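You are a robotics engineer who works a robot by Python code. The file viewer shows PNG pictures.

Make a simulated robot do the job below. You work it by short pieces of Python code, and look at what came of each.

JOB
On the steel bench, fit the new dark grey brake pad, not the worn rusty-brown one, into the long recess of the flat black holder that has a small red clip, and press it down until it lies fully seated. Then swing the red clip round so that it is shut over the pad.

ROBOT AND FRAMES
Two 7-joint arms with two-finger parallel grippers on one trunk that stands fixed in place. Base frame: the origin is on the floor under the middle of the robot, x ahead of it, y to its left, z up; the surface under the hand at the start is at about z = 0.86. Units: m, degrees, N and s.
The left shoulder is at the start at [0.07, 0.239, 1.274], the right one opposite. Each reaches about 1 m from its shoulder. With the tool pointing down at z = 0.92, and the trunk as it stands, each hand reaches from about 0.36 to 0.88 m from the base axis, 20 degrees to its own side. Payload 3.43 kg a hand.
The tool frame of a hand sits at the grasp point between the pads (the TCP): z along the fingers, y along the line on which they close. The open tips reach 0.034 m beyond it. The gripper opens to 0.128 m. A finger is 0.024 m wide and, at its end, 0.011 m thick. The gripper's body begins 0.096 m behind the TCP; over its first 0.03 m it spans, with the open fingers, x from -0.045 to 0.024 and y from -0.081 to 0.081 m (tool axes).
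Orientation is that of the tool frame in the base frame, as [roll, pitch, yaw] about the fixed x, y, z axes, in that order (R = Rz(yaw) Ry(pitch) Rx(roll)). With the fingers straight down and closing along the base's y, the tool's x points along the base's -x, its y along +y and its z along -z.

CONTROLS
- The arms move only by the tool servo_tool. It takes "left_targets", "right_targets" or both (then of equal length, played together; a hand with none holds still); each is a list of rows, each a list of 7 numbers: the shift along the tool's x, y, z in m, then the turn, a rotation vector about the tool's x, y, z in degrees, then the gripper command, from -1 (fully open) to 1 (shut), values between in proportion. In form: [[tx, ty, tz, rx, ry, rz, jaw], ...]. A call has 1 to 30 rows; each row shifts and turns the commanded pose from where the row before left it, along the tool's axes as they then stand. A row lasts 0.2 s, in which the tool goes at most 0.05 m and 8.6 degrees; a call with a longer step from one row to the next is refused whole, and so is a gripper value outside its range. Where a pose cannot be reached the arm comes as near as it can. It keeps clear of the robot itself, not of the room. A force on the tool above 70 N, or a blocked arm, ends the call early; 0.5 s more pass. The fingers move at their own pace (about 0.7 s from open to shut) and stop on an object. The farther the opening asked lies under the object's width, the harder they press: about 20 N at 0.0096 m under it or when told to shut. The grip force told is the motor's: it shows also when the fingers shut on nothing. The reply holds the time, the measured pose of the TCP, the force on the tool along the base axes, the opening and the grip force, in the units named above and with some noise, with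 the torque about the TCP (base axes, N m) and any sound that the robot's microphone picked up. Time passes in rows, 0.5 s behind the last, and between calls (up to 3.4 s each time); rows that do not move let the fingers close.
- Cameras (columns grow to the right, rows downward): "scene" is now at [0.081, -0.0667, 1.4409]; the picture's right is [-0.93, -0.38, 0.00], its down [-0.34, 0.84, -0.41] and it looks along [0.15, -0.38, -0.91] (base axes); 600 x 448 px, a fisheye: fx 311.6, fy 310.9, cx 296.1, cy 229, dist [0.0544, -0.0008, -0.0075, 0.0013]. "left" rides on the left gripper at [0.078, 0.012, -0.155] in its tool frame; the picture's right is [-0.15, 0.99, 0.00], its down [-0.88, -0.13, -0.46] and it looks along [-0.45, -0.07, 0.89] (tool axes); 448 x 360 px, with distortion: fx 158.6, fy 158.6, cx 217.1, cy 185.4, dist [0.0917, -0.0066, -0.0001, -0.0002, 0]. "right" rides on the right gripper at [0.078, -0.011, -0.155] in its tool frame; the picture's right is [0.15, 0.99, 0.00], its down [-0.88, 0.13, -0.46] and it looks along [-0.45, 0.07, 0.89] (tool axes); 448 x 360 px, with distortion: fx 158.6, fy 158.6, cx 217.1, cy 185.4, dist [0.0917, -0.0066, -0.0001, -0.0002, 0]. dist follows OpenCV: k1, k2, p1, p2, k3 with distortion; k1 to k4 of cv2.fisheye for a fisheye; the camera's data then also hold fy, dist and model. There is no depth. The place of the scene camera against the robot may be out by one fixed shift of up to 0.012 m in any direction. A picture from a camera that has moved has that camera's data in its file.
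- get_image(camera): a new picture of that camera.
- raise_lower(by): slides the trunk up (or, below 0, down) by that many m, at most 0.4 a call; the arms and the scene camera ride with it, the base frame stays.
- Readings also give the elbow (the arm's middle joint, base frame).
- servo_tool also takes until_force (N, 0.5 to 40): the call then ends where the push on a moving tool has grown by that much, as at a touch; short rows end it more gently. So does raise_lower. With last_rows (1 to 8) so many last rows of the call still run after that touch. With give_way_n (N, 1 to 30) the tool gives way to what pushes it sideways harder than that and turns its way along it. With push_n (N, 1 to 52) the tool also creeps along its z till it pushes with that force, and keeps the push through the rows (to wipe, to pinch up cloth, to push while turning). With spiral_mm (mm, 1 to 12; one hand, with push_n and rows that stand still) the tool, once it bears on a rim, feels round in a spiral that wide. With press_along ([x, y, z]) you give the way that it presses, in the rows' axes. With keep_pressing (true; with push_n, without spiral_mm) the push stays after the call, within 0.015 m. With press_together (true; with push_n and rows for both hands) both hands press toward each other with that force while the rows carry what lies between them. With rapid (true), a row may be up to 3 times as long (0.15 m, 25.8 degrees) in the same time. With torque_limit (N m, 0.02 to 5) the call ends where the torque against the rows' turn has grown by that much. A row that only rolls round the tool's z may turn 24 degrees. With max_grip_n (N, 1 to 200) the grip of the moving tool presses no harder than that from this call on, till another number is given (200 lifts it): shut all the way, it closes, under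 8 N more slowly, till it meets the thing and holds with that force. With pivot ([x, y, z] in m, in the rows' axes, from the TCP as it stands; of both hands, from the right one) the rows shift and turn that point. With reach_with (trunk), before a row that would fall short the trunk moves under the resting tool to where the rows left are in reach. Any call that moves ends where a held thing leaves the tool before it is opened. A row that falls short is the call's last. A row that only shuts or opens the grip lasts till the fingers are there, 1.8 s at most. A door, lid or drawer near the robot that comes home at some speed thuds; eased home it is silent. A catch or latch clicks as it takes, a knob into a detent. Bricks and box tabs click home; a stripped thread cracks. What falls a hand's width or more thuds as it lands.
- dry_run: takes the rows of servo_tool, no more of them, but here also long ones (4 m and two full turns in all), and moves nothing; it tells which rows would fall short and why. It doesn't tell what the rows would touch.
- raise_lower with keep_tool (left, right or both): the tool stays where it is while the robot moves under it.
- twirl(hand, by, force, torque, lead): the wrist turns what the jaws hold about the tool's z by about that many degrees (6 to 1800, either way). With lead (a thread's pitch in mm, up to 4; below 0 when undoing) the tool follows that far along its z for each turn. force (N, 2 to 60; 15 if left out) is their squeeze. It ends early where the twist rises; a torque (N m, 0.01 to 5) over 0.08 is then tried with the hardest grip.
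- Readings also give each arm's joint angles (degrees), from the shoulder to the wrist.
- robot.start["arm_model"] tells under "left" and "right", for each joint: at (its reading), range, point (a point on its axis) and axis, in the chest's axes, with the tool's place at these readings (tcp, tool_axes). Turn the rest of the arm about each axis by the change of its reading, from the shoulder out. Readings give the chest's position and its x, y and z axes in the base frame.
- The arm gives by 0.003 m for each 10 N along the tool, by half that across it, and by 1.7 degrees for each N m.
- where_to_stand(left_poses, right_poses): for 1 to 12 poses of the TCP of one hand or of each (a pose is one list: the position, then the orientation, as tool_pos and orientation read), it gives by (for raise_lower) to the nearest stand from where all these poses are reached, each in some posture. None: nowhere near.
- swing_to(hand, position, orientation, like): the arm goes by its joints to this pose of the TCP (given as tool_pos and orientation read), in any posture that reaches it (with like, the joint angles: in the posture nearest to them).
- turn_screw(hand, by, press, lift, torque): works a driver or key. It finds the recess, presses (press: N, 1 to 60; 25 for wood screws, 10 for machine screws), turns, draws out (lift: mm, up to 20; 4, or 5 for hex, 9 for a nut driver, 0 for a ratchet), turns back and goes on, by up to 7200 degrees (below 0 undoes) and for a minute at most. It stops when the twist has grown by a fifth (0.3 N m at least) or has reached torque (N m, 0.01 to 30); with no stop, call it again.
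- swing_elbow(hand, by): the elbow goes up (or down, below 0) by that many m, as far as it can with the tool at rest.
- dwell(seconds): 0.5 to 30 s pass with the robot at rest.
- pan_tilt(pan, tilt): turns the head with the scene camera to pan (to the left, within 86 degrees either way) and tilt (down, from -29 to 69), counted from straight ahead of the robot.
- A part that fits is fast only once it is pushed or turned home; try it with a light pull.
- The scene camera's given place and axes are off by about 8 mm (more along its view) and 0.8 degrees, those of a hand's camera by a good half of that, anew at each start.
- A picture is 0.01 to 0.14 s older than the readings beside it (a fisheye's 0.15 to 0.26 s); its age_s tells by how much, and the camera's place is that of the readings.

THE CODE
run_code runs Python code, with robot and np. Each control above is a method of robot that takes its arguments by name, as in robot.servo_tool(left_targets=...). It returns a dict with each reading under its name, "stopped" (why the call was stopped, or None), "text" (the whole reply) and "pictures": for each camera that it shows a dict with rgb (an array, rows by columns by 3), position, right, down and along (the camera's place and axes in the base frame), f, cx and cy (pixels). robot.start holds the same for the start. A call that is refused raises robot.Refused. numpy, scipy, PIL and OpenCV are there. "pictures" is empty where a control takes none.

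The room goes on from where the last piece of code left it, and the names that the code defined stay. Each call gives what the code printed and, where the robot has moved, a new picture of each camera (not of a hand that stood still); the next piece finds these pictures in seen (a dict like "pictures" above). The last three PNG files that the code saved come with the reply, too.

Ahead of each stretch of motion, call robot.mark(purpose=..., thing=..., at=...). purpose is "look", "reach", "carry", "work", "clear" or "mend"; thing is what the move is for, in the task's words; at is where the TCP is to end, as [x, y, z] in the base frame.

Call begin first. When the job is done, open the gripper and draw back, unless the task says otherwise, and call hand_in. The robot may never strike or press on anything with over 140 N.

Request:
begin()

```text
The code runs in /workdir/runs/start0.
time_s: 0.0
left_tool_pos: [0.5218, -0.0041, 1.1421]
left_orientation: [179.9, -0.1, 180.0]
left_contact_force: [-1.0, -0.6, -0.4]
left_wrist_torque: [-0.01, 0.03, 0.01]
left_width: 0.128
left_grasp_force: 0.1
left_joint angles: [95.5, 16.4, -80.0, 105.6, -81.9, 99.6, -89.6]
left_elbow: [0.4875, 0.3294, 1.3198]
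right_tool_pos: [0.4062, -0.4457, 1.1464]
right_orientation: [179.9, -0.1, 180.0]
right_contact_force: [0.6, -0.5, -0.4]
right_wrist_torque: [0.0, -0.03, 0.03]
right_width: 0.1282
right_grasp_force: 0.1
right_joint angles: [-10.2, 110.1, 15.8, 127.6, -71.5, 81.7, -139.1]
right_elbow: [0.1308, -0.6376, 1.4198]
trunk travel left (down, up): [-0.754, 0.186]
chest position: [0.0058, -0.0018, 1.273]
chest axes: [[1.0, 0.0002, -0.0034], [-0.0002, 1.0, 0.0017], [0.0034, -0.0017, 1.0]]
head pan, tilt: [-67.9, 65.5]
at 0 s; pictures: scene, right, left
```

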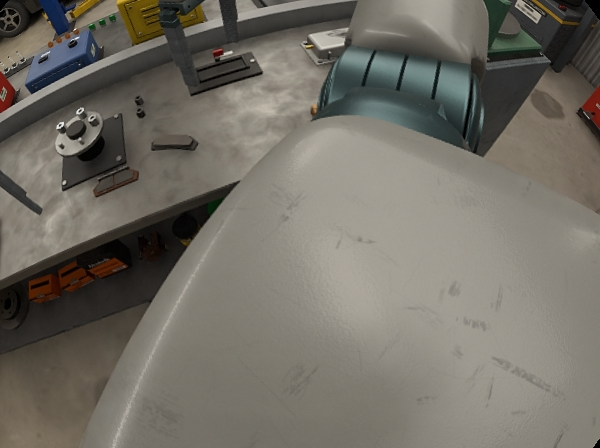

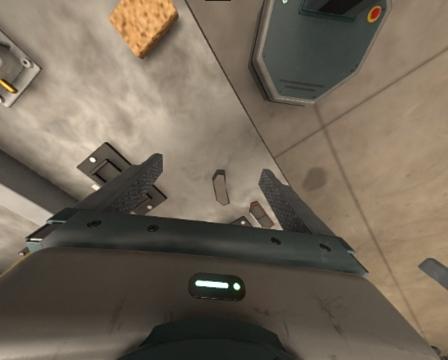

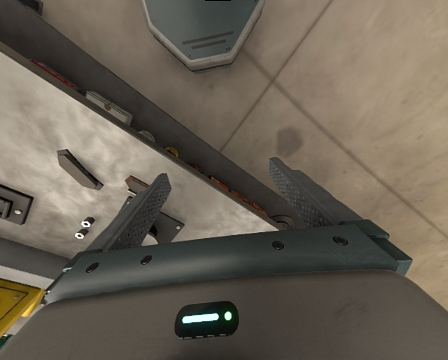

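```python
import cv2, numpy as np
from PIL import Image
S=robot.start
print(S.keys())
for k,p in S['pictures'].items():
    print(k,{a:b for a,b in p.items() if a!='rgb'})
def save(p,name,box=None,s=3):
    im=p['rgb'] if isinstance(p,dict) else p
    if box: im=im[box[1]:box[3],box[0]:box[2]]
    im=cv2.resize(np.ascontiguousarray(im),None,fx=s,fy=s,interpolation=cv2.INTER_CUBIC)
    Image.fromarray(im).save(name)
save(S['pictures']['scene'],'a.png',(30,10,330,220),4)
save(S['pictures']['right'],'b.png',(50,110,320,250),4)
save(S['pictures']['left'],'c.png',(0,120,220,280),5)
print(S['arm_model'])
```

```text
dict_keys(['stopped', 'text', 'time_s', 'left_tool_pos', 'left_orientation', 'left_contact_force', 'left_wrist_torque', 'left_width', 'left_grasp_force', 'left_joint angles', 'left_elbow', 'right_tool_pos', 'right_orientation', 'right_contact_force', 'right_wrist_torque', 'right_width', 'right_grasp_force', 'right_joint angles', 'right_elbow', 'trunk travel left (down, up)', 'chest position', 'chest axes', 'head pan, tilt', 'pictures', 'arm_model'])
scene {'position': array([ 0.081 , -0.0667,  1.4409]), 'right': array([-0.9261, -0.3772,  0.0025]), 'down': array([-0.3447,  0.8437, -0.4115]), 'along': array([ 0.1531, -0.382 , -0.9114]), 'f': 311.6, 'cx': 296.1, 'cy': 229.0, 'fy': 310.9, 'dist': array([ 0.0544, -0.0008, -0.0075,  0.0013]), 'model': 'fisheye', 'age_s': 0.166}
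right {'position': array([ 0.3289, -0.4567,  1.2999]), 'right': array([-0.1465,  0.9892,  0.0016]), 'down': array([0.8809, 0.1297, 0.4553]), 'along': array([ 0.4502,  0.0681, -0.8904]), 'f': 158.6, 'cx': 217.1, 'cy': 185.4, 'fy': 158.6, 'dist': array([ 0.0917, -0.0066, -0.0001, -0.0002,  0.    ]), 'model': 'radial', 'age_s': 0.03}
left {'position': array([0.4447, 0.0086, 1.2982]), 'right': array([0.1448, 0.9895, 0.0021]), 'down': array([ 0.8812, -0.13  ,  0.4545]), 'along': array([ 0.45  , -0.064 , -0.8908]), 'f': 158.6, 'cx': 217.1, 'cy': 185.4, 'fy': 158.6, 'dist': array([ 0.0917, -0.0066, -0.0001, -0.0002,  0.    ]), 'model': 'radial', 'age_s': 0.056}
{'left': {'at': [95.49, 16.36, -80.0, 105.57, -81.86, 99.61, -89.63], 'range': [[-66.0, 170.0], [-23.0, 147.0], [-147.0, 147.0], [2.0, 144.0], [-164.0, 164.0], [-115.0, 115.0], [-172.0, 172.0]], 'point': [[0.0657, 0.1655, 0.0003], [0.0657, 0.2416, 0.0002], [0.1884, 0.2778, 0.0123], [0.4832, 0.3315, 0.0473], [0.5147, 0.2259, 0.0702], [0.5131, 0.0003, 0.1089], [0.5134, 0.0002, 0.0539]], 'axis': [[0.0, -1.0, 0.0017], [-0.099, 0.0017, 0.9951], [-0.9548, -0.2817, -0.0945], [0.1462, -0.1682, -0.9749], [0.007, 0.9856, -0.169], [1.0, -0.0061, 0.0057], [-0.0056, 0.0021, 1.0]], 'slides': [False, False, False, False, False, False, False], 'tcp': [0.5145, -0.0002, -0.1271], 'tool_axes': [[-1.0, -0.0003, -0.0056], [-0.0003, 1.0, -0.0021], [0.0056, -0.0021, -1.0]]}, 'right': {'at': [-10.25, 110.09, 15.8, 127.64, -71.46, 81.72, -139.15], 'range': [[-66.0, 170.0], [-23.0, 147.0], [-147.0, 147.0], [2.0, 144.0], [-164.0, 164.0], [-115.0, 115.0], [-172.0, 172.0]], 'point': [[0.0657, -0.1611, 0.0009], [0.0657, -0.2373, 0.001], [0.0734, -0.3579, 0.0447], [0.1238, -0.6363, 0.1493], [0.2258, -0.589, 0.1445], [0.3972, -0.4408, 0.1122], [0.3975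, -0.4409, 0.0572]], 'axis': [[0.0, -1.0, 0.0017], [-0.9846, 0.0003, 0.1746], [0.06, -0.9386, 0.3398], [-0.1103, 0.3321, 0.9368], [0.7489, 0.6474, -0.1414], [-0.6546, 0.756, -0.0057], [0.0058, -0.0025, -1.0]], 'slides': [False, False, False, False, False, False, False], 'tcp': [0.3985, -0.4414, -0.1238], 'tool_axes': [[-1.0, -0.0006, -0.0058], [-0.0006, 1.0, -0.0025], [0.0058, -0.0025, -1.0]]}}
at 0 s; pictures: a.png, b.png, c.png
```

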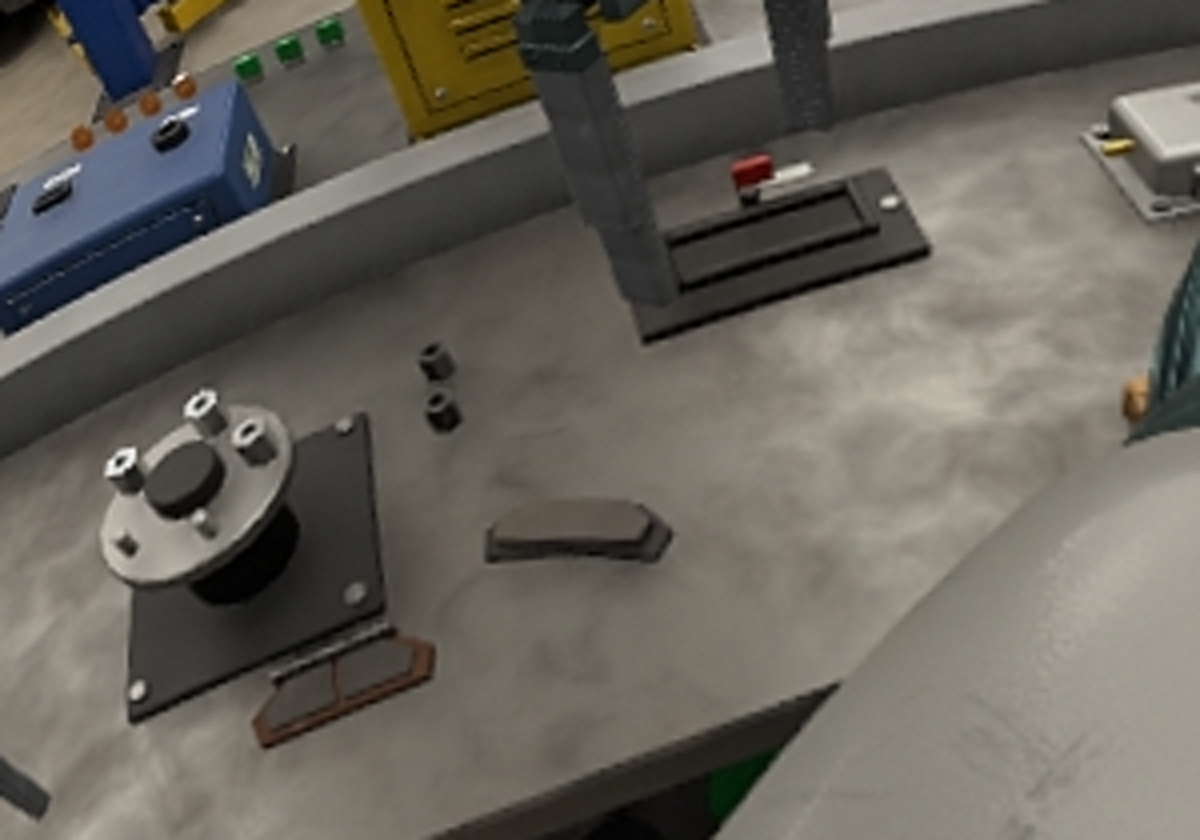

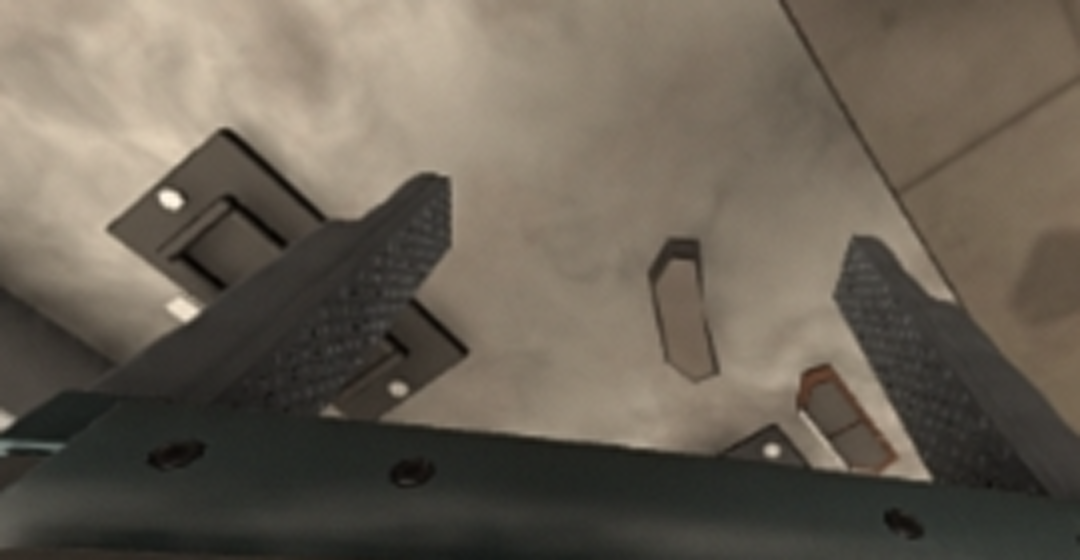

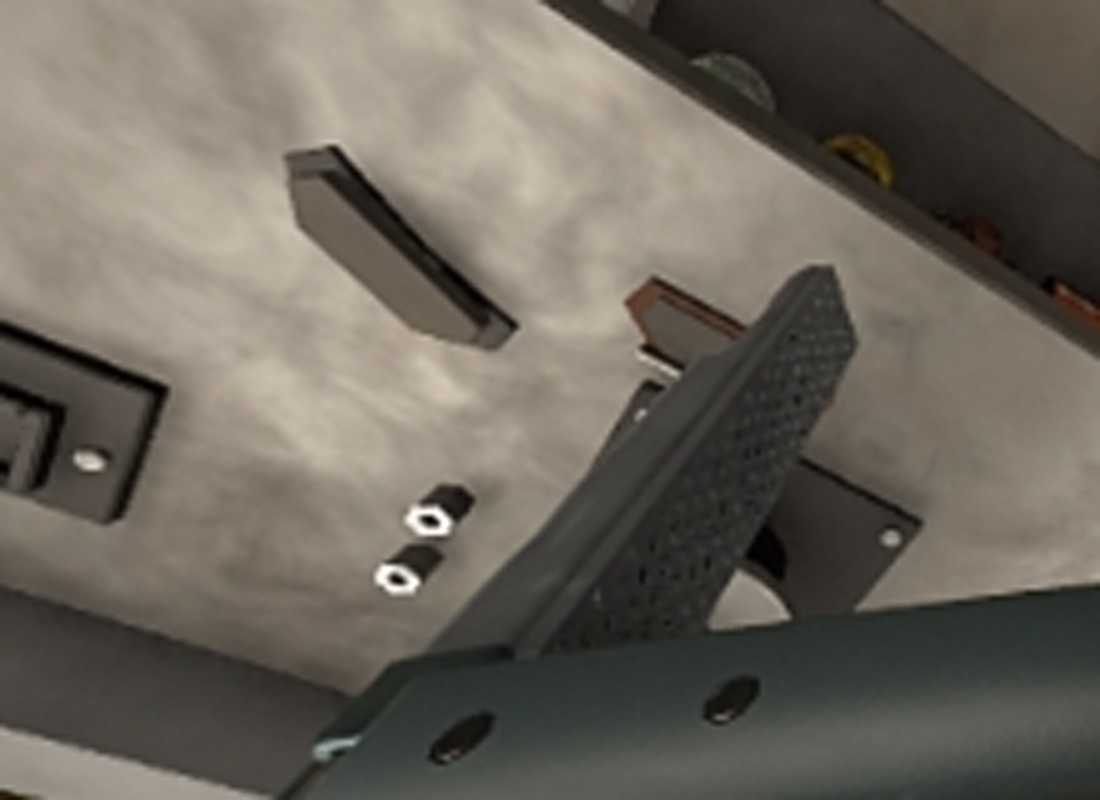

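```python
from scipy.spatial.transform import Rotation as Rot
def camR(p): return np.stack([p['right'],p['down'],p['along']],1)
def K(p): return np.array([[p['f'],0,p['cx']],[0,p.get('fy',p['f']),p['cy']],[0,0,1.]])
def proj(p,P):
    P=np.atleast_2d(np.array(P,float)); Q=(P-p['position'])@camR(p)
    x=Q[:,0]/Q[:,2];y=Q[:,1]/Q[:,2];d=p['dist']
    if p['model']=='fisheye':
        r=np.hypot(x,y)+1e-12;t=np.arctan(r);s=t*(1+d[0]*t**2+d[1]*t**4+d[2]*t**6+d[3]*t**8)/r
        xd,yd=x*s,y*s
    else:
        r2=x*x+y*y;s=1+d[0]*r2+d[1]*r2**2+d[4]*r2**3
        xd=x*s+2*d[2]*x*y+d[3]*(r2+2*x*x);yd=y*s+d[2]*(r2+2*y*y)+2*d[3]*x*y
        xd=np.where(r2>7,1e4,xd)
    uv=np.stack([p['f']*xd+p['cx'],p['fy']*yd+p['cy']],1); uv[Q[:,2]<=0]=-1e4
    return uv
def ray(p,uv):
    uv=np.array(uv,float).reshape(-1,1,2)
    if p['model']=='fisheye': n=cv2.fisheye.undistortPoints(uv,K(p),p['dist'])
    else: n=cv2.undistortPointsIter(uv,K(p),p['dist'],None,None,(3,100,1e-9))
    n=n.reshape(-1,2);d=np.c_[n,np.ones(len(n))]@camR(p).T
    return d/np.linalg.norm(d,axis=1)[:,None]
def onz(p,uv,z):
    d=ray(p,uv);t=(z-p['position'][2])/d[:,2];return p['position']+d*t[:,None]
def tri(obs):
    A=np.zeros((3,3));b=np.zeros(3)
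    for p,uv in obs:
        d=ray(p,uv)[0];M=np.eye(3)-np.outer(d,d);A+=M;b+=M@p['position']
    X=np.linalg.solve(A,b)
    return X,[ (proj(p,X)[0]-uv).round(2) for p,uv in obs]
def ortho(p,x0,x1,y0,y1,z,res=0.0005,grid=0.05,name=None):
    # picture: right=+x, up=+y
    xs=np.arange(x0,x1,res);ys=np.arange(y1,y0,-res)
    X,Y=np.meshgrid(xs,ys);uv=proj(p,np.c_[X.ravel(),Y.ravel(),np.full(X.size,z)]).astype(np.float32)
    im=cv2.remap(p['rgb'],uv[:,0].reshape(X.shape),uv[:,1].reshape(X.shape),cv2.INTER_CUBIC)
    im=np.ascontiguousarray(im)
    if grid:
        for gx in np.arange(np.ceil(x0/grid)*grid,x1,grid):
            c=int(round((gx-x0)/res));cv2.putText(im,'%.2f'%gx,(c+2,12),0,0.4,(0,255,255),1)
            for gy in np.arange(np.ceil(y0/grid)*grid,y1,grid):
                r=int(round((y1-gy)/res));cv2.drawMarker(im,(c,r),(0,255,255),0,7,1)
        for gy in np.arange(np.ceil(y0/grid)*grid,y1,grid):
            r=int(round((y1-gy)/res));cv2.putText(im,'%.2f'%gy,(2,r-2),0,0.4,(0,255,255),1)
    if name: Image.fromarray(im).save(name)
    return im
P0=S['pictures']
for k,n in zip(['scene','right','left'],'abc'):
    ortho(P0[k],0.15,0.8,-0.85,-0.2,0.865,0.0007,name=n+'.png')
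```

```text
at 0 s; pictures: a.png, b.png, c.png
```

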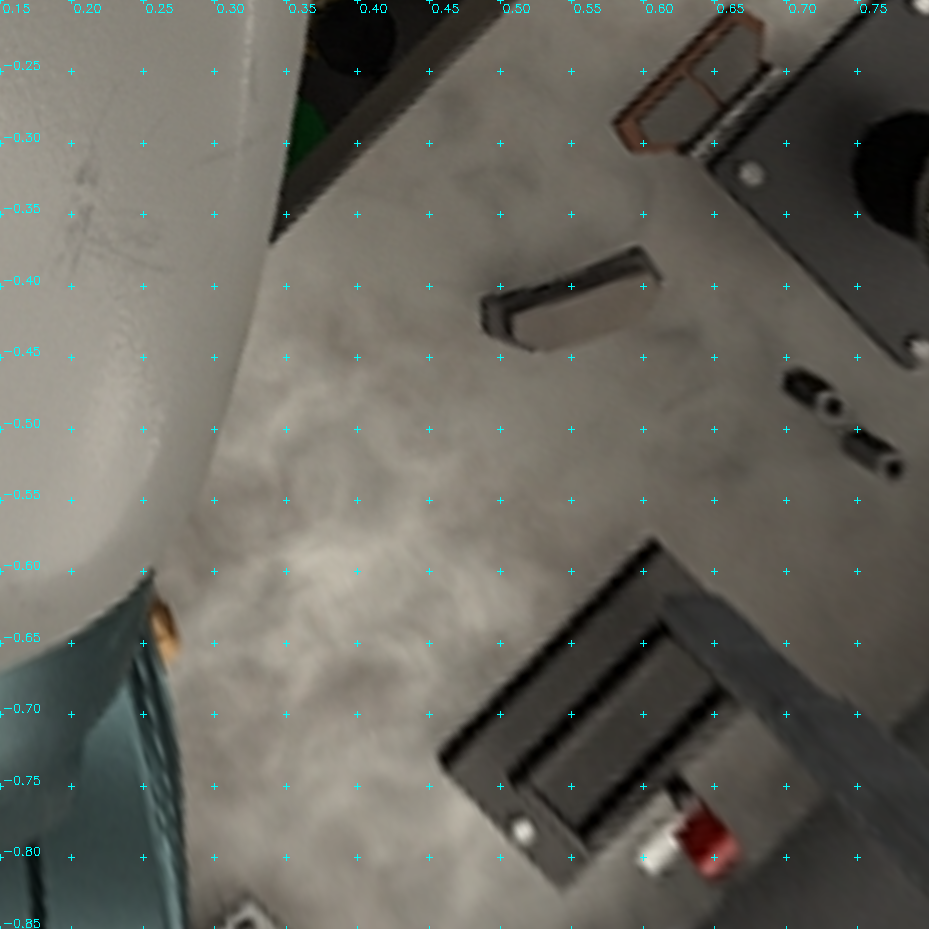

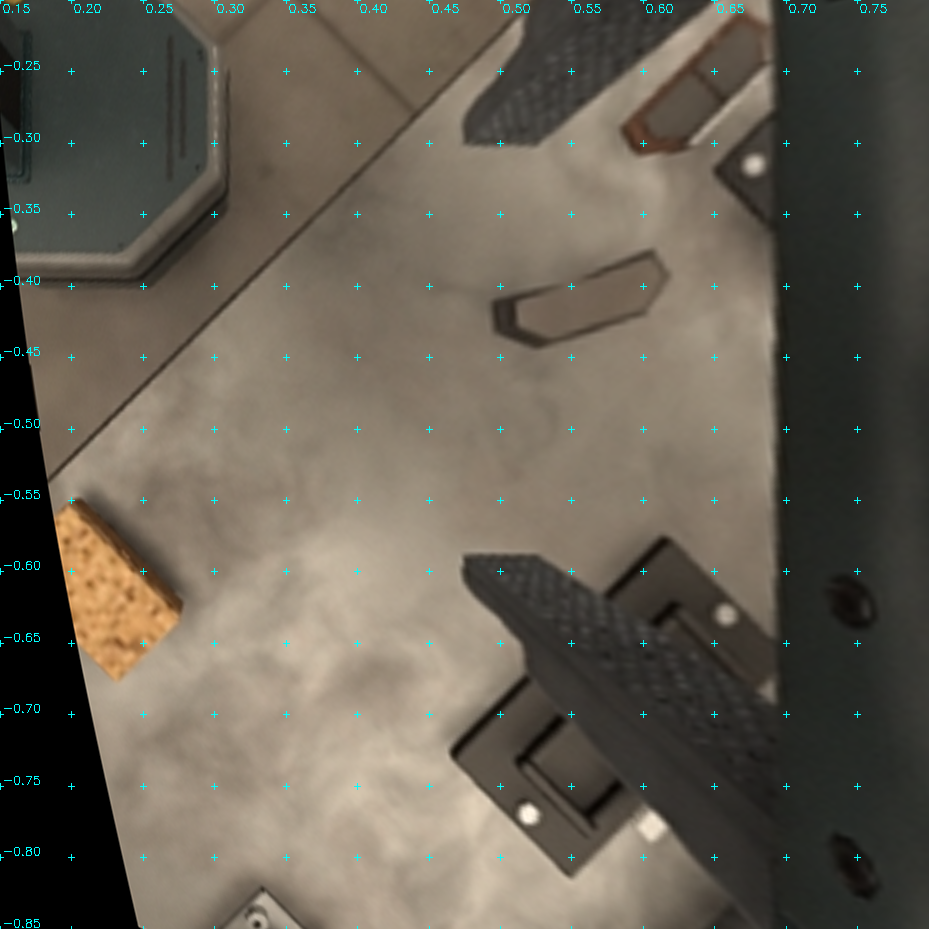

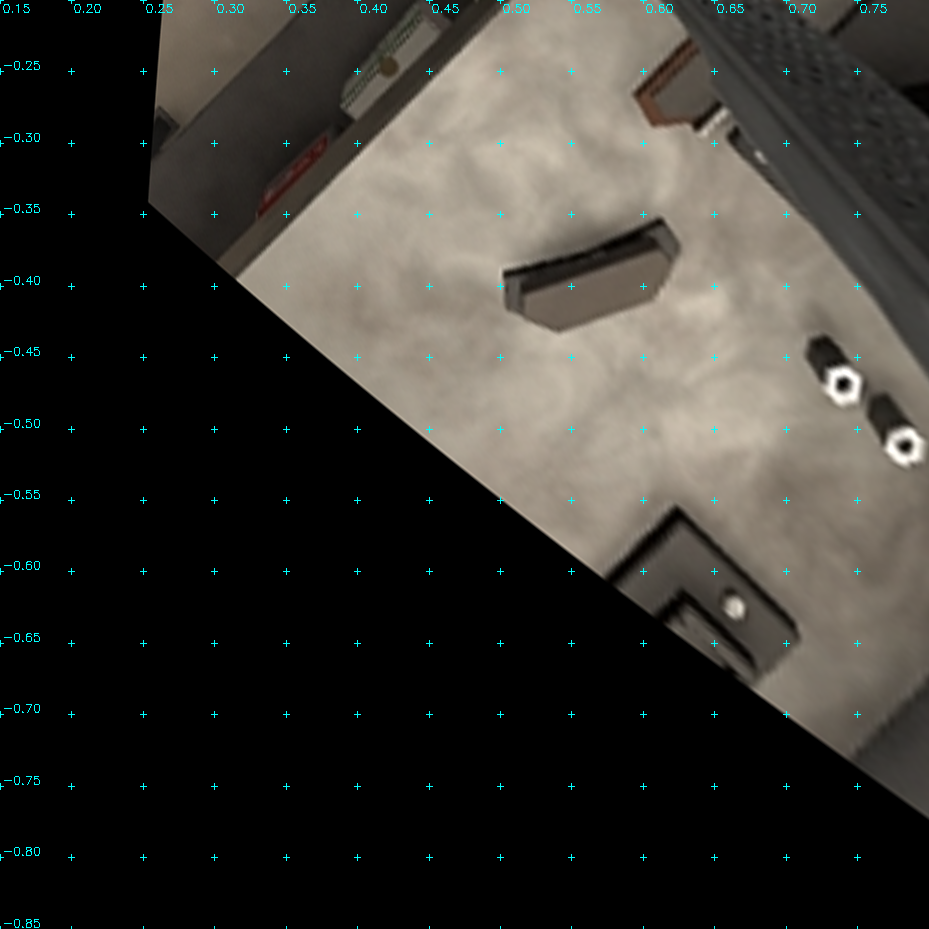

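```python
def avg(cam,n=8):
    ps=[robot.get_image(camera=cam)['pictures'][cam] for i in range(n)]
    p=dict(ps[-1]);p['rgb']=np.clip(np.mean([q['rgb'].astype(float) for q in ps],0)+.5,0,255).astype(np.uint8)
    for k in ['position','right','down','along']: p[k]=np.mean([q[k] for q in ps],0)
    return p
A0={k:avg(k,6) for k in ['scene','right','left']}
def zoom(p,name,box,s=8,gamma=0.7,step=10,pts=None):
    im=p['rgb'][box[1]:box[3],box[0]:box[2]]
    im=(255*(im/255.)**gamma).astype(np.uint8)
    im=cv2.resize(np.ascontiguousarray(im),None,fx=s,fy=s,interpolation=cv2.INTER_CUBIC)
    for u in range(-(-box[0]//step)*step,box[2],step):
        c=int((u-box[0]+.5)*s);cv2.line(im,(c,0),(c,6),(0,255,255));cv2.putText(im,str(u),(c-10,18),0,0.4,(0,255,255),1)
    for v in range(-(-box[1]//step)*step,box[3],step):
        r=int((v-box[1]+.5)*s);cv2.line(im,(0,r),(6,r),(0,255,255));cv2.putText(im,str(v),(8,r+4),0,0.4,(0,255,255),1)
    if pts is not None:
        for uv in proj(p,pts):
            cv2.drawMarker(im,(int((uv[0]-box[0]+.5)*s),int((uv[1]-box[1]+.5)*s)),(0,255,0),0,9,1)
    Image.fromarray(im).save(name)
    return lambda U,V: np.array([(U+.5)/s-.5+box[0],(V+.5)/s-.5+box[1]])
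za=zoom(A0['scene'],'a.png',(180,35,275,105),12)
zb=zoom(A0['scene'],'b.png',(135,120,215,165),12)
zc=zoom(A0['left'],'c.png',(0,140,110,230),10)
f=lambda U,V,b,s: np.array([(U+.5)/s-.5+b[0],(V+.5)/s-.5+b[1]])
sc=lambda U,V:(P0['scene'],f(U,V,(30,10),4)); ri=lambda U,V:(P0['right'],f(U,V,(50,110),4)); le=lambda U,V:(P0['left'],f(U,V,(0,120),5))
print('screw+',tri([ri(398,388),le(90,460)]))
print('screw-',tri([ri(170,199),sc(889,202)]))
print('hubscrew',tri([ri(771,450),sc(355,594)]))
print('hubscrew2',tri([le(890,538),sc(138,690)]))
print('corner',tri([ri(468,352),le(168,385),sc(645,344)]))
print('padcorner',tri([ri(698,239),le(336,145),sc(656,562)]))
```

```text
screw+ (array([ 0.66590296, -0.63420207,  0.856644  ]), [array([-0.22,  0.54]), array([ 0.24, -0.6 ])])
screw- (array([ 0.51057791, -0.7635915 ,  0.8770238 ]), [array([-1.36, -1.59]), array([-1.52,  0.2 ])])
hubscrew (array([ 0.67086235, -0.31835104,  0.87077692]), [array([-0.08, -0.48]), array([-0.55, -0.25])])
hubscrew2 (array([ 0.8509921 , -0.20955092,  0.81597795]), [array([-1.01,  1.06]), array([0.27, 1.82])])
corner (array([ 0.62844639, -0.5866711 ,  0.84323769]), [array([-1.62, -0.47]), array([-2.49, -0.46]), array([-2.53,  2.07])])
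padcorner (array([ 0.50170088, -0.41253258,  0.84524848]), [array([-1.26, -0.01]), array([-2.62, -0.89]), array([-2.02,  2.2 ])])
at 0 s; pictures: a.png, b.png, c.png
```

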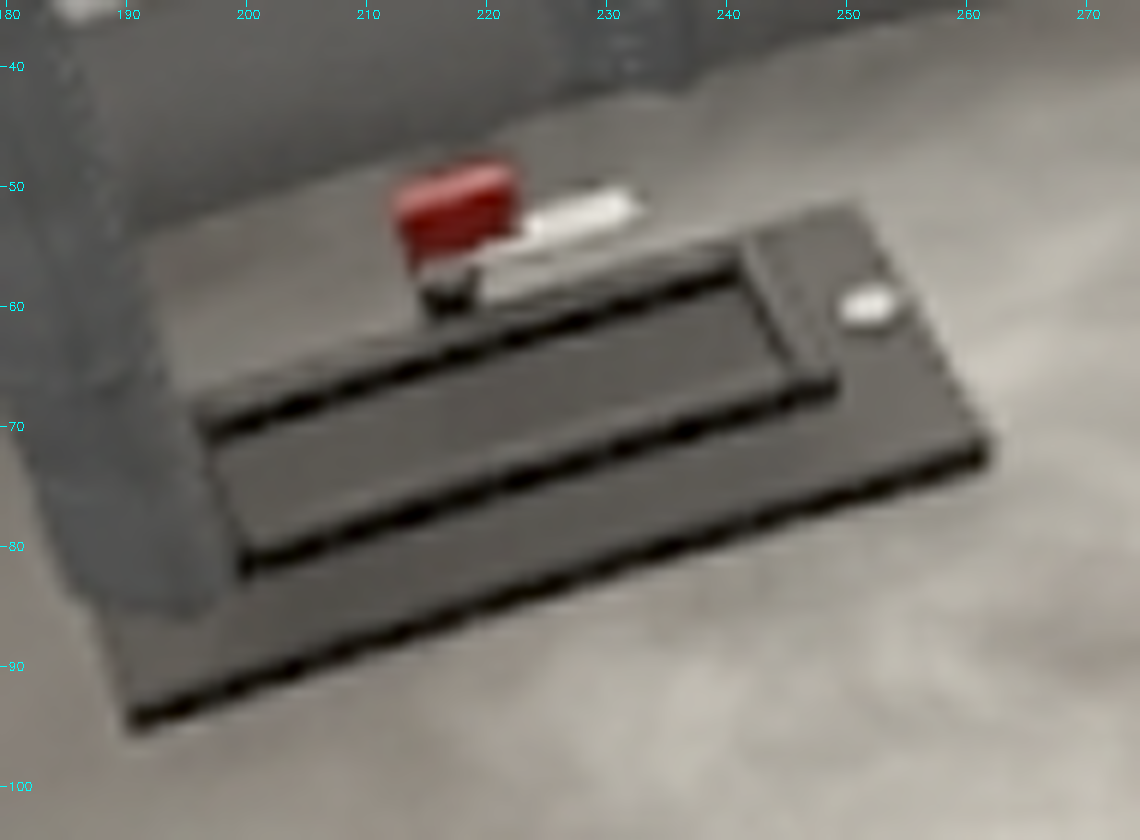

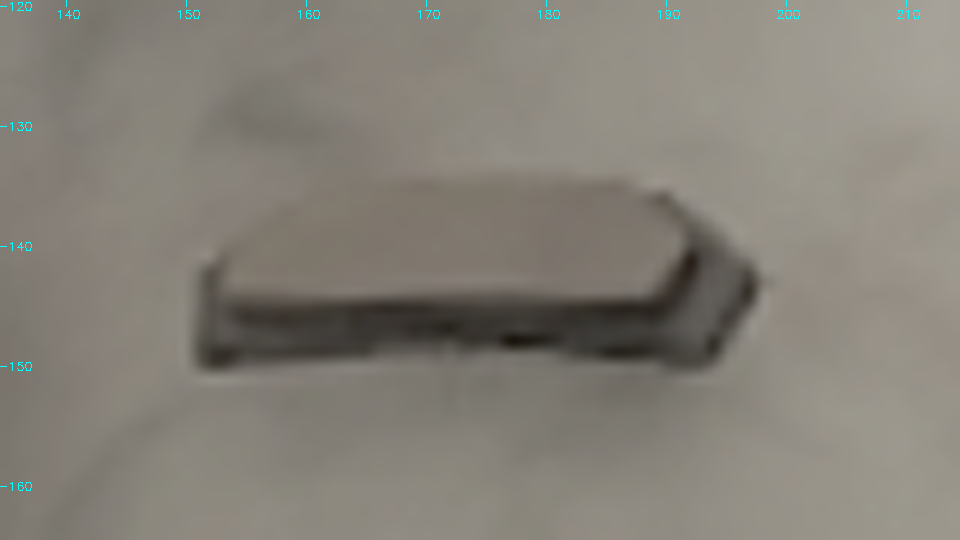

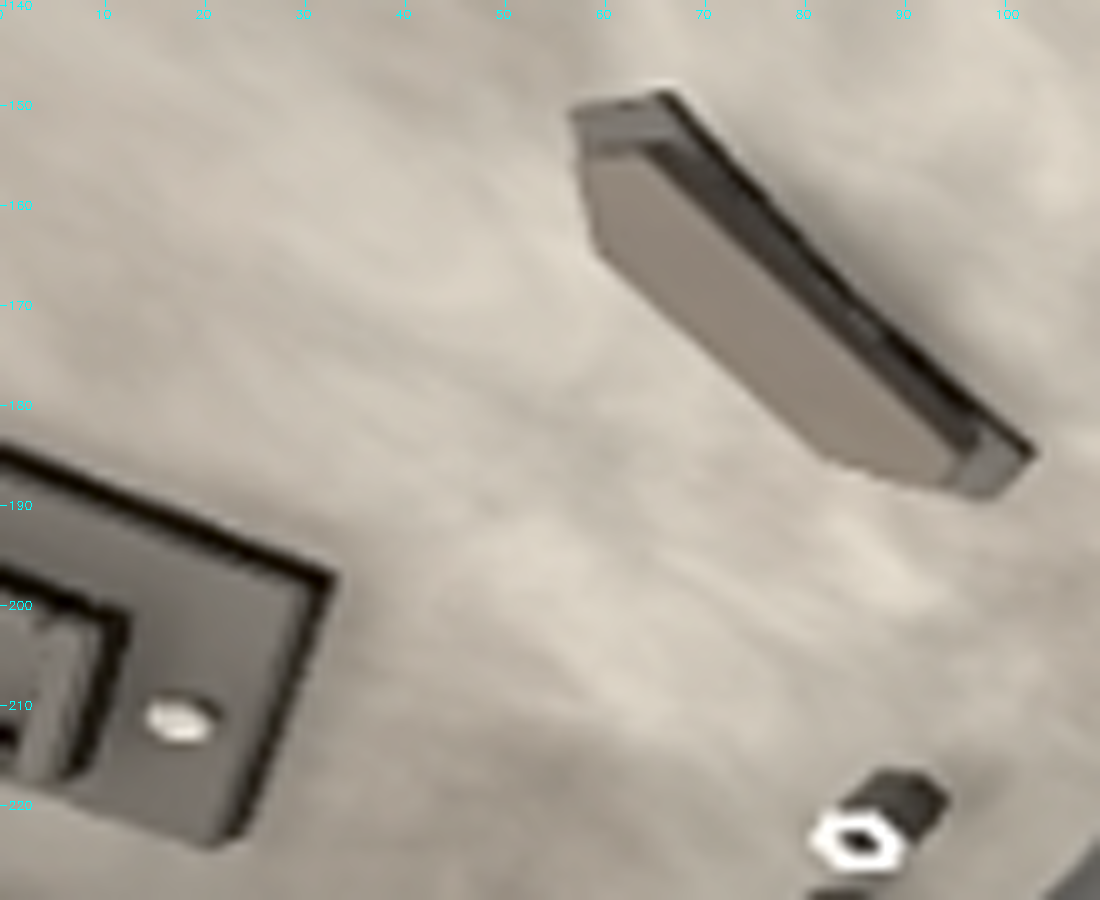

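```python
def RM(o): return Rot.from_euler('xyz',o,degrees=True)
def down(yaw): return RM([180,0,yaw])
def rows_from(p0,R0,poses,jaws):
    rows=[];p=np.array(p0,float);R=R0
    for (q,Q),j in zip(poses,jaws):
        t=R.inv().apply(np.array(q)-p);r=(R.inv()*Q).as_rotvec(degrees=True)
        rows.append([*map(float,t),*map(float,r),float(j)]);p=np.array(q,float);R=Q
    return rows
p0=np.array(S['right_tool_pos']);R0=RM(S['right_orientation'])
def test(seq):
    rows=rows_from(p0,R0,[(s[:3],down(s[3])) for s in seq],[-1]*len(seq))
    print(robot.dry_run(right_targets=rows)['text']);print('---')
test([(0.555,-0.41,1.0,196),(0.555,-0.41,0.895,196),(0.555,-0.41,0.96,196),(0.585,-0.70,0.96,225),(0.585,-0.70,0.905,225),(0.615,-0.745,0.93,225),(0.615,-0.745,0.93,135)])
test([(0.48,-0.43,1.07,98),(0.555,-0.41,1.0,16),(0.555,-0.41,0.895,16),(0.555,-0.41,0.96,16),(0.585,-0.70,0.96,45),(0.585,-0.70,0.905,45),(0.615,-0.745,0.93,45),(0.615,-0.745,0.93,-45)])
```

```text
right hand would fall short: row 4, 5, 6, 7 (row 4: joint 1, 7 at its end (1 is at the shoulder); short by 0.218 m and 21.0 degrees; another posture of the arm reaches the last pose; with reach_with the robot looks for a place from which the rows are in reach)
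---
right hand would fall short: row 6, 7, 8 (row 6: joint 1 at its end (1 is at the shoulder); short by 0.024 m and 0.0 degrees; another posture of the arm reaches the last pose; with reach_with the robot looks for a place from which the rows are in reach)
---
at 0 s; pictures: scene
```

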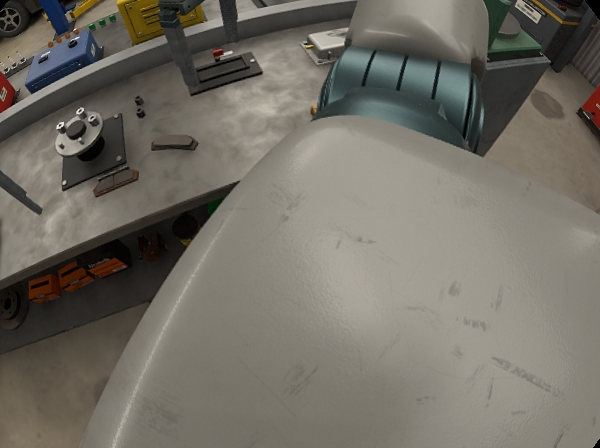

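```python
print(robot.where_to_stand(right_poses=[[0.555,-0.41,0.895,180,0,16],[0.585,-0.70,0.905,180,0,45],[0.615,-0.745,0.92,180,0,45],[0.615,-0.745,0.92,180,0,-45]])['text'])
print(robot.where_to_stand(right_poses=[[0.555,-0.41,0.895,180,0,196],[0.585,-0.70,0.905,180,0,225],[0.615,-0.745,0.92,180,0,225],[0.615,-0.745,0.92,180,0,135]])['text'])
AM=S['arm_model']['right']
def fk(q,chest=np.array(S['chest position']),CA=np.array(S['chest axes']).T):
    R=np.eye(3);t=np.zeros(3);pts=[]
    for i in range(7):
        a=np.array(AM['axis'][i]);a/=np.linalg.norm(a);c=np.array(AM['point'][i])
        pts.append(R@c+t)
        Ri=Rot.from_rotvec(a*np.radians(q[i]-AM['at'][i])).as_matrix()
        t=R@(c-Ri@c)+t;R=R@Ri
    return chest+CA@(R@np.array(AM['tcp'])+t), CA@R@np.array(AM['tool_axes']).T, chest+np.array(pts)@CA.T
from scipy.optimize import least_squares
lo,hi=np.array(AM['range']).T
def ik(p,yaw,q0,dz=0,w=2e-4):
    Rt=down(yaw)
    def r(q):
        a,B,_=fk(q);return np.r_[(a+[0,0,dz]-p)*10,(Rot.from_matrix(B)*Rt.inv()).as_rotvec()*3,w*(q-q0)]
    s=least_squares(r,np.clip(q0,lo+1e-3,hi-1e-3),bounds=(lo,hi));return s.x,np.abs(s.fun[:6]).max()
np.set_printoptions(precision=4,suppress=True,linewidth=160)
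for dz in [0,-0.1,-0.15,-0.2]:
  for off in [0,180]:
    q=np.array(AM['at']);print('dz',dz,'off',off)
    for s in ([(0.48,-0.43,1.07,98)] if off==0 else [])+[(0.555,-0.41,0.895,16),(0.585,-0.70,0.905,45),(0.615,-0.745,0.92,45),(0.615,-0.745,0.92,-45)]:
        q,e=ik(np.array(s[:3]),s[3]+off,q,dz);print(s,q.round(0),round(e,3),fk(q)[2][3]+[0,0,dz])
```

```text
by: None
by: None
dz 0 off 0
(0.48, -0.43, 1.07, 98) [-31. 126.  14. 119. -71.  58. -61.] 0.0 [ 0.2311 -0.5821  1.4771]
(0.555, -0.41, 0.895, 16) [-60. 147.   7. 103. -59.  26.  15.] 0.0 [ 0.4008 -0.4689  1.4261]
(0.585, -0.7, 0.905, 45) [-66. 132.   0.  63. -25.  45. -73.] 0.076 [ 0.3459 -0.5582  1.3598]
(0.615, -0.745, 0.92, 45) [-66. 131.   0.  57. -23.  48. -76.] 0.235 [ 0.3429 -0.5611  1.3584]
(0.615, -0.745, 0.92, -45) [-66. 131.  -0.  57. -23.  48.  14.] 0.235 [ 0.343  -0.561   1.3585]
dz 0 off 180
(0.555, -0.41, 0.895, 16) [ -66.  132.   27.  103.  -80.   44. -154.] 0.0 [ 0.3566 -0.546   1.3687]
(0.585, -0.7, 0.905, 45) [ -66.  144.  -24.   68. -164.  -40.  -98.] 0.159 [ 0.3948 -0.4993  1.3846]
(0.615, -0.745, 0.92, 45) [ -66.  142.  -24.   61. -164.  -43.  -99.] 0.291 [ 0.3864 -0.5109  1.3809]
(0.615, -0.745, 0.92, -45) [ -66.  142.  -24.   61. -164.  -43.   -9.] 0.291 [ 0.3863 -0.5109  1.3809]
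dz -0.1 off 0
(0.48, -0.43, 1.07, 98) [-19. 131.  12. 115. -58.  65. -69.] 0.0 [ 0.1942 -0.5589  1.4326]
(0.555, -0.41, 0.895, 16) [-47. 147.   5. 107. -51.  34.   8.] 0.0 [ 0.356  -0.4699  1.3978]
(0.585, -0.7, 0.905, 45) [-57. 124.  15.  62. -47.  62. -62.] 0.0 [ 0.2985 -0.5876  1.2811]
(0.615, -0.745, 0.92, 45) [-66. 134.   0.  42. -19.  66. -80.] 0.023 [ 0.3564 -0.5475  1.2644]
(0.615, -0.745, 0.92, -45) [-66. 134.  -0.  42. -18.  66.   9.] 0.023 [ 0.3571 -0.5468  1.2647]
dz -0.1 off 180
(0.555, -0.41, 0.895, 16) [ -54.  129.   29.  107.  -75.   55. -157.] 0.0 [ 0.3168 -0.5611  1.3174]
(0.585, -0.7, 0.905, 45) [ -62.  147.  -30.   61. -164.  -54.  -96.] 0.034 [ 0.3939 -0.4858  1.314 ]
(0.615, -0.745, 0.92, 45) [ -66.  144.  -29.   48. -164.  -62.  -95.] 0.078 [ 0.393  -0.5012  1.2852]
(0.615, -0.745, 0.92, -45) [ -66.  144.  -29.   48. -164.  -62.   -5.] 0.078 [ 0.393  -0.5013  1.2852]
dz -0.15 off 0
(0.48, -0.43, 1.07, 98) [-15. 133.  12. 112. -52.  70. -72.] 0.0 [ 0.1781 -0.5466  1.4039]
(0.555, -0.41, 0.895, 16) [-40. 147.   5. 107. -47.  39.   5.] 0.0 [ 0.3305 -0.47    1.3767]
(0.585, -0.7, 0.905, 45) [-51. 126.  12.  62. -47.  66. -62.] 0.0 [ 0.29   -0.5836  1.2583]
(0.615, -0.745, 0.92, 45) [-64. 129.  19.  39. -39.  75. -74.] 0.0 [ 0.3353 -0.565   1.217 ]
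(0.615, -0.745, 0.92, -45) [-63. 133.   5.  39. -25.  72.  11.] 0.0 [ 0.3484 -0.5501  1.2291]
dz -0.15 off 180
(0.555, -0.41, 0.895, 16) [ -48.  129.   29.  107.  -71.   60. -159.] 0.0 [ 0.2988 -0.5638  1.2893]
(0.585, -0.7, 0.905, 45) [ -58.  147.  -32.   59. -164.  -60.  -97.] 0.107 [ 0.3829 -0.4868  1.2855]
(0.615, -0.745, 0.92, 45) [ -66.  144.  -31.   40. -164.  -71.  -94.] 0.003 [ 0.3918 -0.5027  1.2352]
(0.615, -0.745, 0.92, -45) [ -66.  144.  -31.   40. -164.  -71.   -4.] 0.004 [ 0.3918 -0.5027  1.2352]
dz -0.2 off 0
(0.48, -0.43, 1.07, 98) [-12. 136.  13. 108. -48.  75. -76.] 0.0 [ 0.165  -0.5337  1.3718]
(0.555, -0.41, 0.895, 16) [-35. 147.   5. 106. -44.  45.   3.] 0.0 [ 0.3049 -0.4699  1.3506]
(0.585, -0.7, 0.905, 45) [-46. 127.  10.  61. -46.  71. -63.] 0.0 [ 0.2829 -0.578   1.2316]
(0.615, -0.745, 0.92, 45) [-60. 130.  17.  37. -39.  80. -75.] 0.0 [ 0.3346 -0.5587  1.1882]
(0.615, -0.745, 0.92, -45) [-59. 134.   4.  37. -26.  78.  11.] 0.0 [ 0.3454 -0.5453  1.199 ]
dz -0.2 off 180
(0.555, -0.41, 0.895, 16) [ -43.  129.   30.  106.  -67.   65. -161.] 0.0 [ 0.2826 -0.5639  1.2592]
(0.585, -0.7, 0.905, 45) [ -36.  147.  -30.  105.  -97.    2. -172.] 1.171 [ 0.2999 -0.4861  1.3406]
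(0.615, -0.745, 0.92, 45) [ -65.  147.  -41.   37. -154.  -78.  -97.] 0.0 [ 0.3965 -0.4904  1.199 ]
(0.615, -0.745, 0.92, -45) [ -65.  147.  -41.   37. -154.  -78.   -7.] 0.0 [ 0.3967 -0.4904  1.1986]
at 0 s; pictures: scene
```

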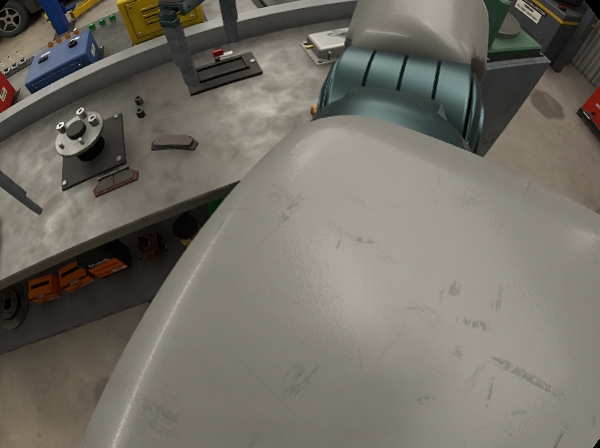

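```python
for s in [(0.555,-0.41,0.895,16),(0.585,-0.70,0.905,45),(0.585,-0.70,0.905,225),(0.615,-0.745,0.92,45),(0.615,-0.745,0.92,-45),(0.615,-0.745,0.92,135),(0.615,-0.745,0.92,225)]:
    print(s,robot.where_to_stand(right_poses=[[*s[:3],180,0,s[3]]])['text'])
for dz in [0,-0.1]:
  for off,q7 in [(0,0),(180,170)]:
    q=np.array([80,45,-70,100,-80,80,q7]);print('dz',dz,'off',off)
    for s in [(0.555,-0.41,1.0,16),(0.555,-0.41,0.895,16),(0.585,-0.70,0.905,45),(0.615,-0.745,0.92,45),(0.615,-0.745,0.92,-45),(0.615,-0.745,1.0,-45)]:
        q,e=ik(np.array(s[:3]),s[3]+off,q,dz);print(s,q.round(0),round(e,3),fk(q)[2][3]+[0,0,dz])
print(fk(AM['at']))
```

```text
(0.555, -0.41, 0.895, 16) by: 0.0
(0.585, -0.7, 0.905, 45) by: -0.1
(0.585, -0.7, 0.905, 225) by: -0.1
(0.615, -0.745, 0.92, 45) by: None
(0.615, -0.745, 0.92, -45) by: None
(0.615, -0.745, 0.92, 135) by: None
(0.615, -0.745, 0.92, 225) by: None
dz 0 off 0
(0.555, -0.41, 1.0, 16) [ 77.  64. -78. 107. -96.  91.  26.] 0.0 [ 0.2828 -0.6107  1.2306]
(0.555, -0.41, 0.895, 16) [  68.   62.  -82.  103. -103.   81.   25.] 0.0 [ 0.2842 -0.6033  1.1918]
(0.585, -0.7, 0.905, 45) [ 69.  66. -78.  58. -93.  79. -54.] 0.0 [ 0.2636 -0.6175  1.2062]
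(0.615, -0.745, 0.92, 45) [ 74.  57. -78.  34. -94.  82. -69.] 0.0 [ 0.3241 -0.5801  1.2065]
(0.615, -0.745, 0.92, -45) [ 73.  57. -77.  34. -94.  82.  21.] 0.0 [ 0.3239 -0.5801  1.2055]
(0.615, -0.745, 1.0, -45) [ 81.  60. -77.  39. -97.  90.  24.] 0.0 [ 0.3128 -0.5932  1.2422]
dz 0 off 180
(0.555, -0.41, 1.0, 16) [ 120.   52. -147.   90.  -56.   61.  172.] 0.517 [ 0.3251 -0.5659  1.3896]
(0.555, -0.41, 0.895, 16) [ 108.   50. -147.   87.  -57.   50.  172.] 0.534 [ 0.3555 -0.5557  1.3345]
(0.585, -0.7, 0.905, 45) [ 103.   60. -143.   58.  -59.   59.  121.] 0.0 [ 0.3023 -0.6007  1.2978]
(0.615, -0.745, 0.92, 45) [  92.   54. -136.   34.  -50.   68.  107.] 0.0 [ 0.345  -0.5702  1.2607]
(0.615, -0.745, 0.92, -45) [  78.   45. -147.    2.  -21.   81.  172.] 0.395 [ 0.3745 -0.5299  1.1824]
(0.615, -0.745, 1.0, -45) [  87.   46. -147.    2.  -28.   88.  172.] 0.43 [ 0.382  -0.5327  1.2287]
dz -0.1 off 0
(0.555, -0.41, 1.0, 16) [ 86.  64. -75. 106. -88. 102.  27.] 0.0 [ 0.2902 -0.6089  1.1675]
(0.555, -0.41, 0.895, 16) [ 77.  64. -79. 107. -96.  91.  26.] 0.0 [ 0.2828 -0.6107  1.1305]
(0.585, -0.7, 0.905, 45) [ 79.  69. -78.  62. -94.  90. -52.] 0.0 [ 0.2549 -0.6266  1.1454]
(0.615, -0.745, 0.92, 45) [ 84.  60. -79.  39. -96.  91. -66.] 0.0 [ 0.3123 -0.5944  1.1531]
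(0.615, -0.745, 0.92, -45) [ 83.  60. -77.  40. -97.  92.  24.] 0.0 [ 0.3123 -0.5942  1.1509]
(0.615, -0.745, 1.0, -45) [  92.   59.  -78.   38. -100.   99.   23.] 0.0 [ 0.3178 -0.5908  1.188 ]
dz -0.1 off 180
(0.555, -0.41, 1.0, 16) [ 131.   51. -147.   90.  -54.   72.  172.] 0.518 [ 0.3016 -0.5619  1.3391]
(0.555, -0.41, 0.895, 16) [ 120.   52. -147.   90.  -57.   61.  172.] 0.52 [ 0.3264 -0.5658  1.2871]
(0.585, -0.7, 0.905, 45) [ 117.   62. -147.   62.  -62.   69.  124.] 0.0 [ 0.2779 -0.6083  1.2489]
(0.615, -0.745, 0.92, 45) [ 107.   56. -141.   40.  -54.   75.  110.] 0.0 [ 0.3272 -0.5807  1.2237]
(0.615, -0.745, 0.92, -45) [  89.   46. -147.    2.  -29.   90.  172.] 0.438 [ 0.3833 -0.5329  1.1405]
(0.615, -0.745, 1.0, -45) [  98.   45. -147.    2.  -36.   96.  172.] 0.464 [ 0.3864 -0.531   1.188 ]
(array([ 0.404 , -0.4429,  1.1471]), array([[-1.    , -0.0008,  0.0024],
       [-0.0008,  1.    , -0.0008],
       [-0.0024, -0.0008, -1.    ]]), array([[ 0.0715, -0.1629,  1.2734],
       [ 0.0716, -0.2391,  1.2734],
       [ 0.0794, -0.3598,  1.3168],
       [ 0.1302, -0.6383,  1.4208],
       [ 0.2322, -0.591 ,  1.4157],
       [ 0.4035, -0.4427,  1.3831],
       [ 0.4036, -0.4427,  1.3281]]))
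at 0 s; pictures: scene
```

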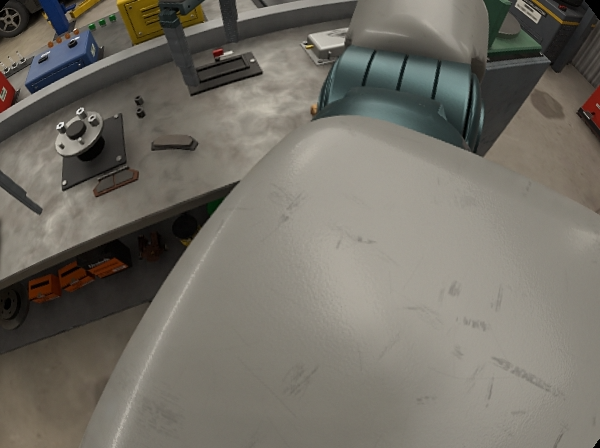

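```python
qg,e=ik(np.array([0.555,-0.41,1.10]),16,np.array([86,64,-75,106,-88,102,27.]));print(qg,e)
for a in np.linspace(0,1,7):
    t,Rm,pts=fk(np.array(AM['at'])*(1-a)+qg*a);print(t,Rm[:,2],pts[3])
robot.mark(purpose="reach",thing="new dark grey brake pad",at=[0.555,-0.41,1.10])
r=robot.swing_to(hand="right",position=[0.555,-0.41,1.10],orientation=[180,0,16],like=[float(x) for x in qg])
print(r['text'])
```

```text
[ 86.1217  63.63   -74.882  106.2286 -88.385  101.6592  26.5476] 3.4567939860563644e-07
[ 0.404  -0.4429  1.1471] [ 0.0024 -0.0008 -1.    ] [ 0.1302 -0.6383  1.4208]
[ 0.4012 -0.4846  1.1319] [ 0.0331  0.0604 -0.9977] [ 0.0948 -0.6575  1.3682]
[ 0.4095 -0.4993  1.1052] [ 0.0434  0.1321 -0.9903] [ 0.0912 -0.6667  1.3095]
[ 0.4334 -0.4901  1.0794] [ 0.0337  0.1864 -0.9819] [ 0.1184 -0.6659  1.2597]
[ 0.47   -0.4649  1.0661] [ 0.0108  0.1948 -0.9808] [ 0.169  -0.6554  1.2314]
[ 0.5126 -0.4345  1.0719] [-0.0079  0.1355 -0.9908] [ 0.231  -0.636   1.2331]
[ 0.555 -0.41   1.1  ] [ 0.  0. -1.] [ 0.2902 -0.6088  1.2671]
time_s: 5.8
left_tool_pos: [0.522, -0.0041, 1.1424]
left_orientation: [179.9, -0.1, 180.0]
left_contact_force: [0.4, -0.1, -0.6]
left_wrist_torque: [-0.02, -0.02, -0.02]
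left_width: 0.128
left_grasp_force: 0.1
left_joint angles: [95.6, 16.3, -79.9, 105.6, -81.7, 99.7, -89.5]
left_elbow: [0.4875, 0.3294, 1.3198]
right_tool_pos: [0.5556, -0.4106, 1.0986]
right_orientation: [-179.9, -0.2, 16.3]
right_contact_force: [-0.4, -0.4, -0.1]
right_wrist_torque: [-0.06, -0.05, 0.01]
right_width: 0.1282
right_grasp_force: 0.1
right_joint angles: [86.0, 63.9, -74.3, 107.1, -88.3, 101.8, 27.0]
right_elbow: [0.2856, -0.6108, 1.2665]
trunk travel left (down, up): [-0.754, 0.186]
chest position: [0.004, -0.0018, 1.2737]
chest axes: [[1.0, 0.0, -0.0041], [0.0, 1.0, 0.0015], [0.0041, -0.0015, 1.0]]
head pan, tilt: [-67.9, 65.5]
at 6 s; pictures: scene, right
```

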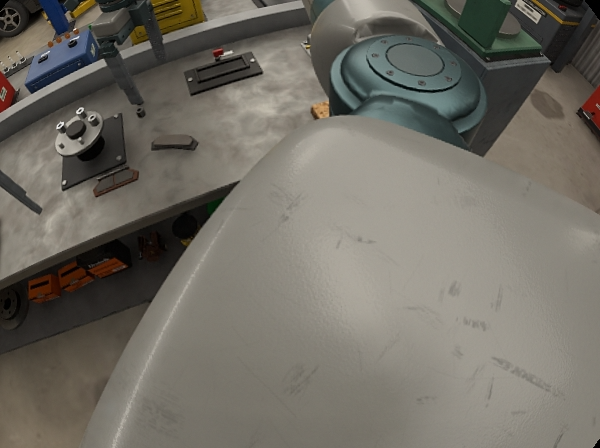

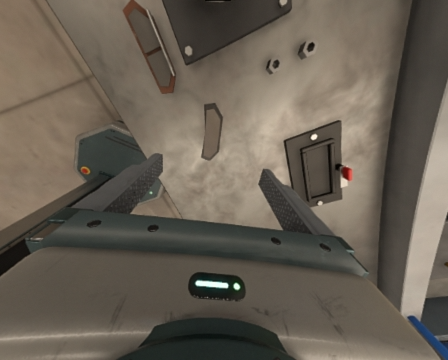

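```python
A1={k:avg(k,8) for k in ['scene','right']}
print({a:b for a,b in A1['right'].items() if a!='rgb'})
z1a=zoom(A1['right'],'a.png',(275,110,365,215),10)
z1b=zoom(A1['right'],'b.png',(175,35,325,170),7)
z1c=zoom(A1['scene'],'c.png',(180,35,275,105),12)
```

```text
{'position': array([ 0.6274, -0.3787,  1.2551]), 'right': array([ 0.4151, -0.9098, -0.0011]), 'down': array([-0.8105, -0.3703,  0.4536]), 'along': array([-0.4131, -0.1873, -0.8912]), 'f': 158.6, 'cx': 217.1, 'cy': 185.4, 'fy': 158.6, 'dist': array([ 0.0917, -0.0066, -0.0001, -0.0002,  0.    ]), 'model': 'radial', 'age_s': 0.034}
at 6 s; pictures: a.png, b.png, c.png
```

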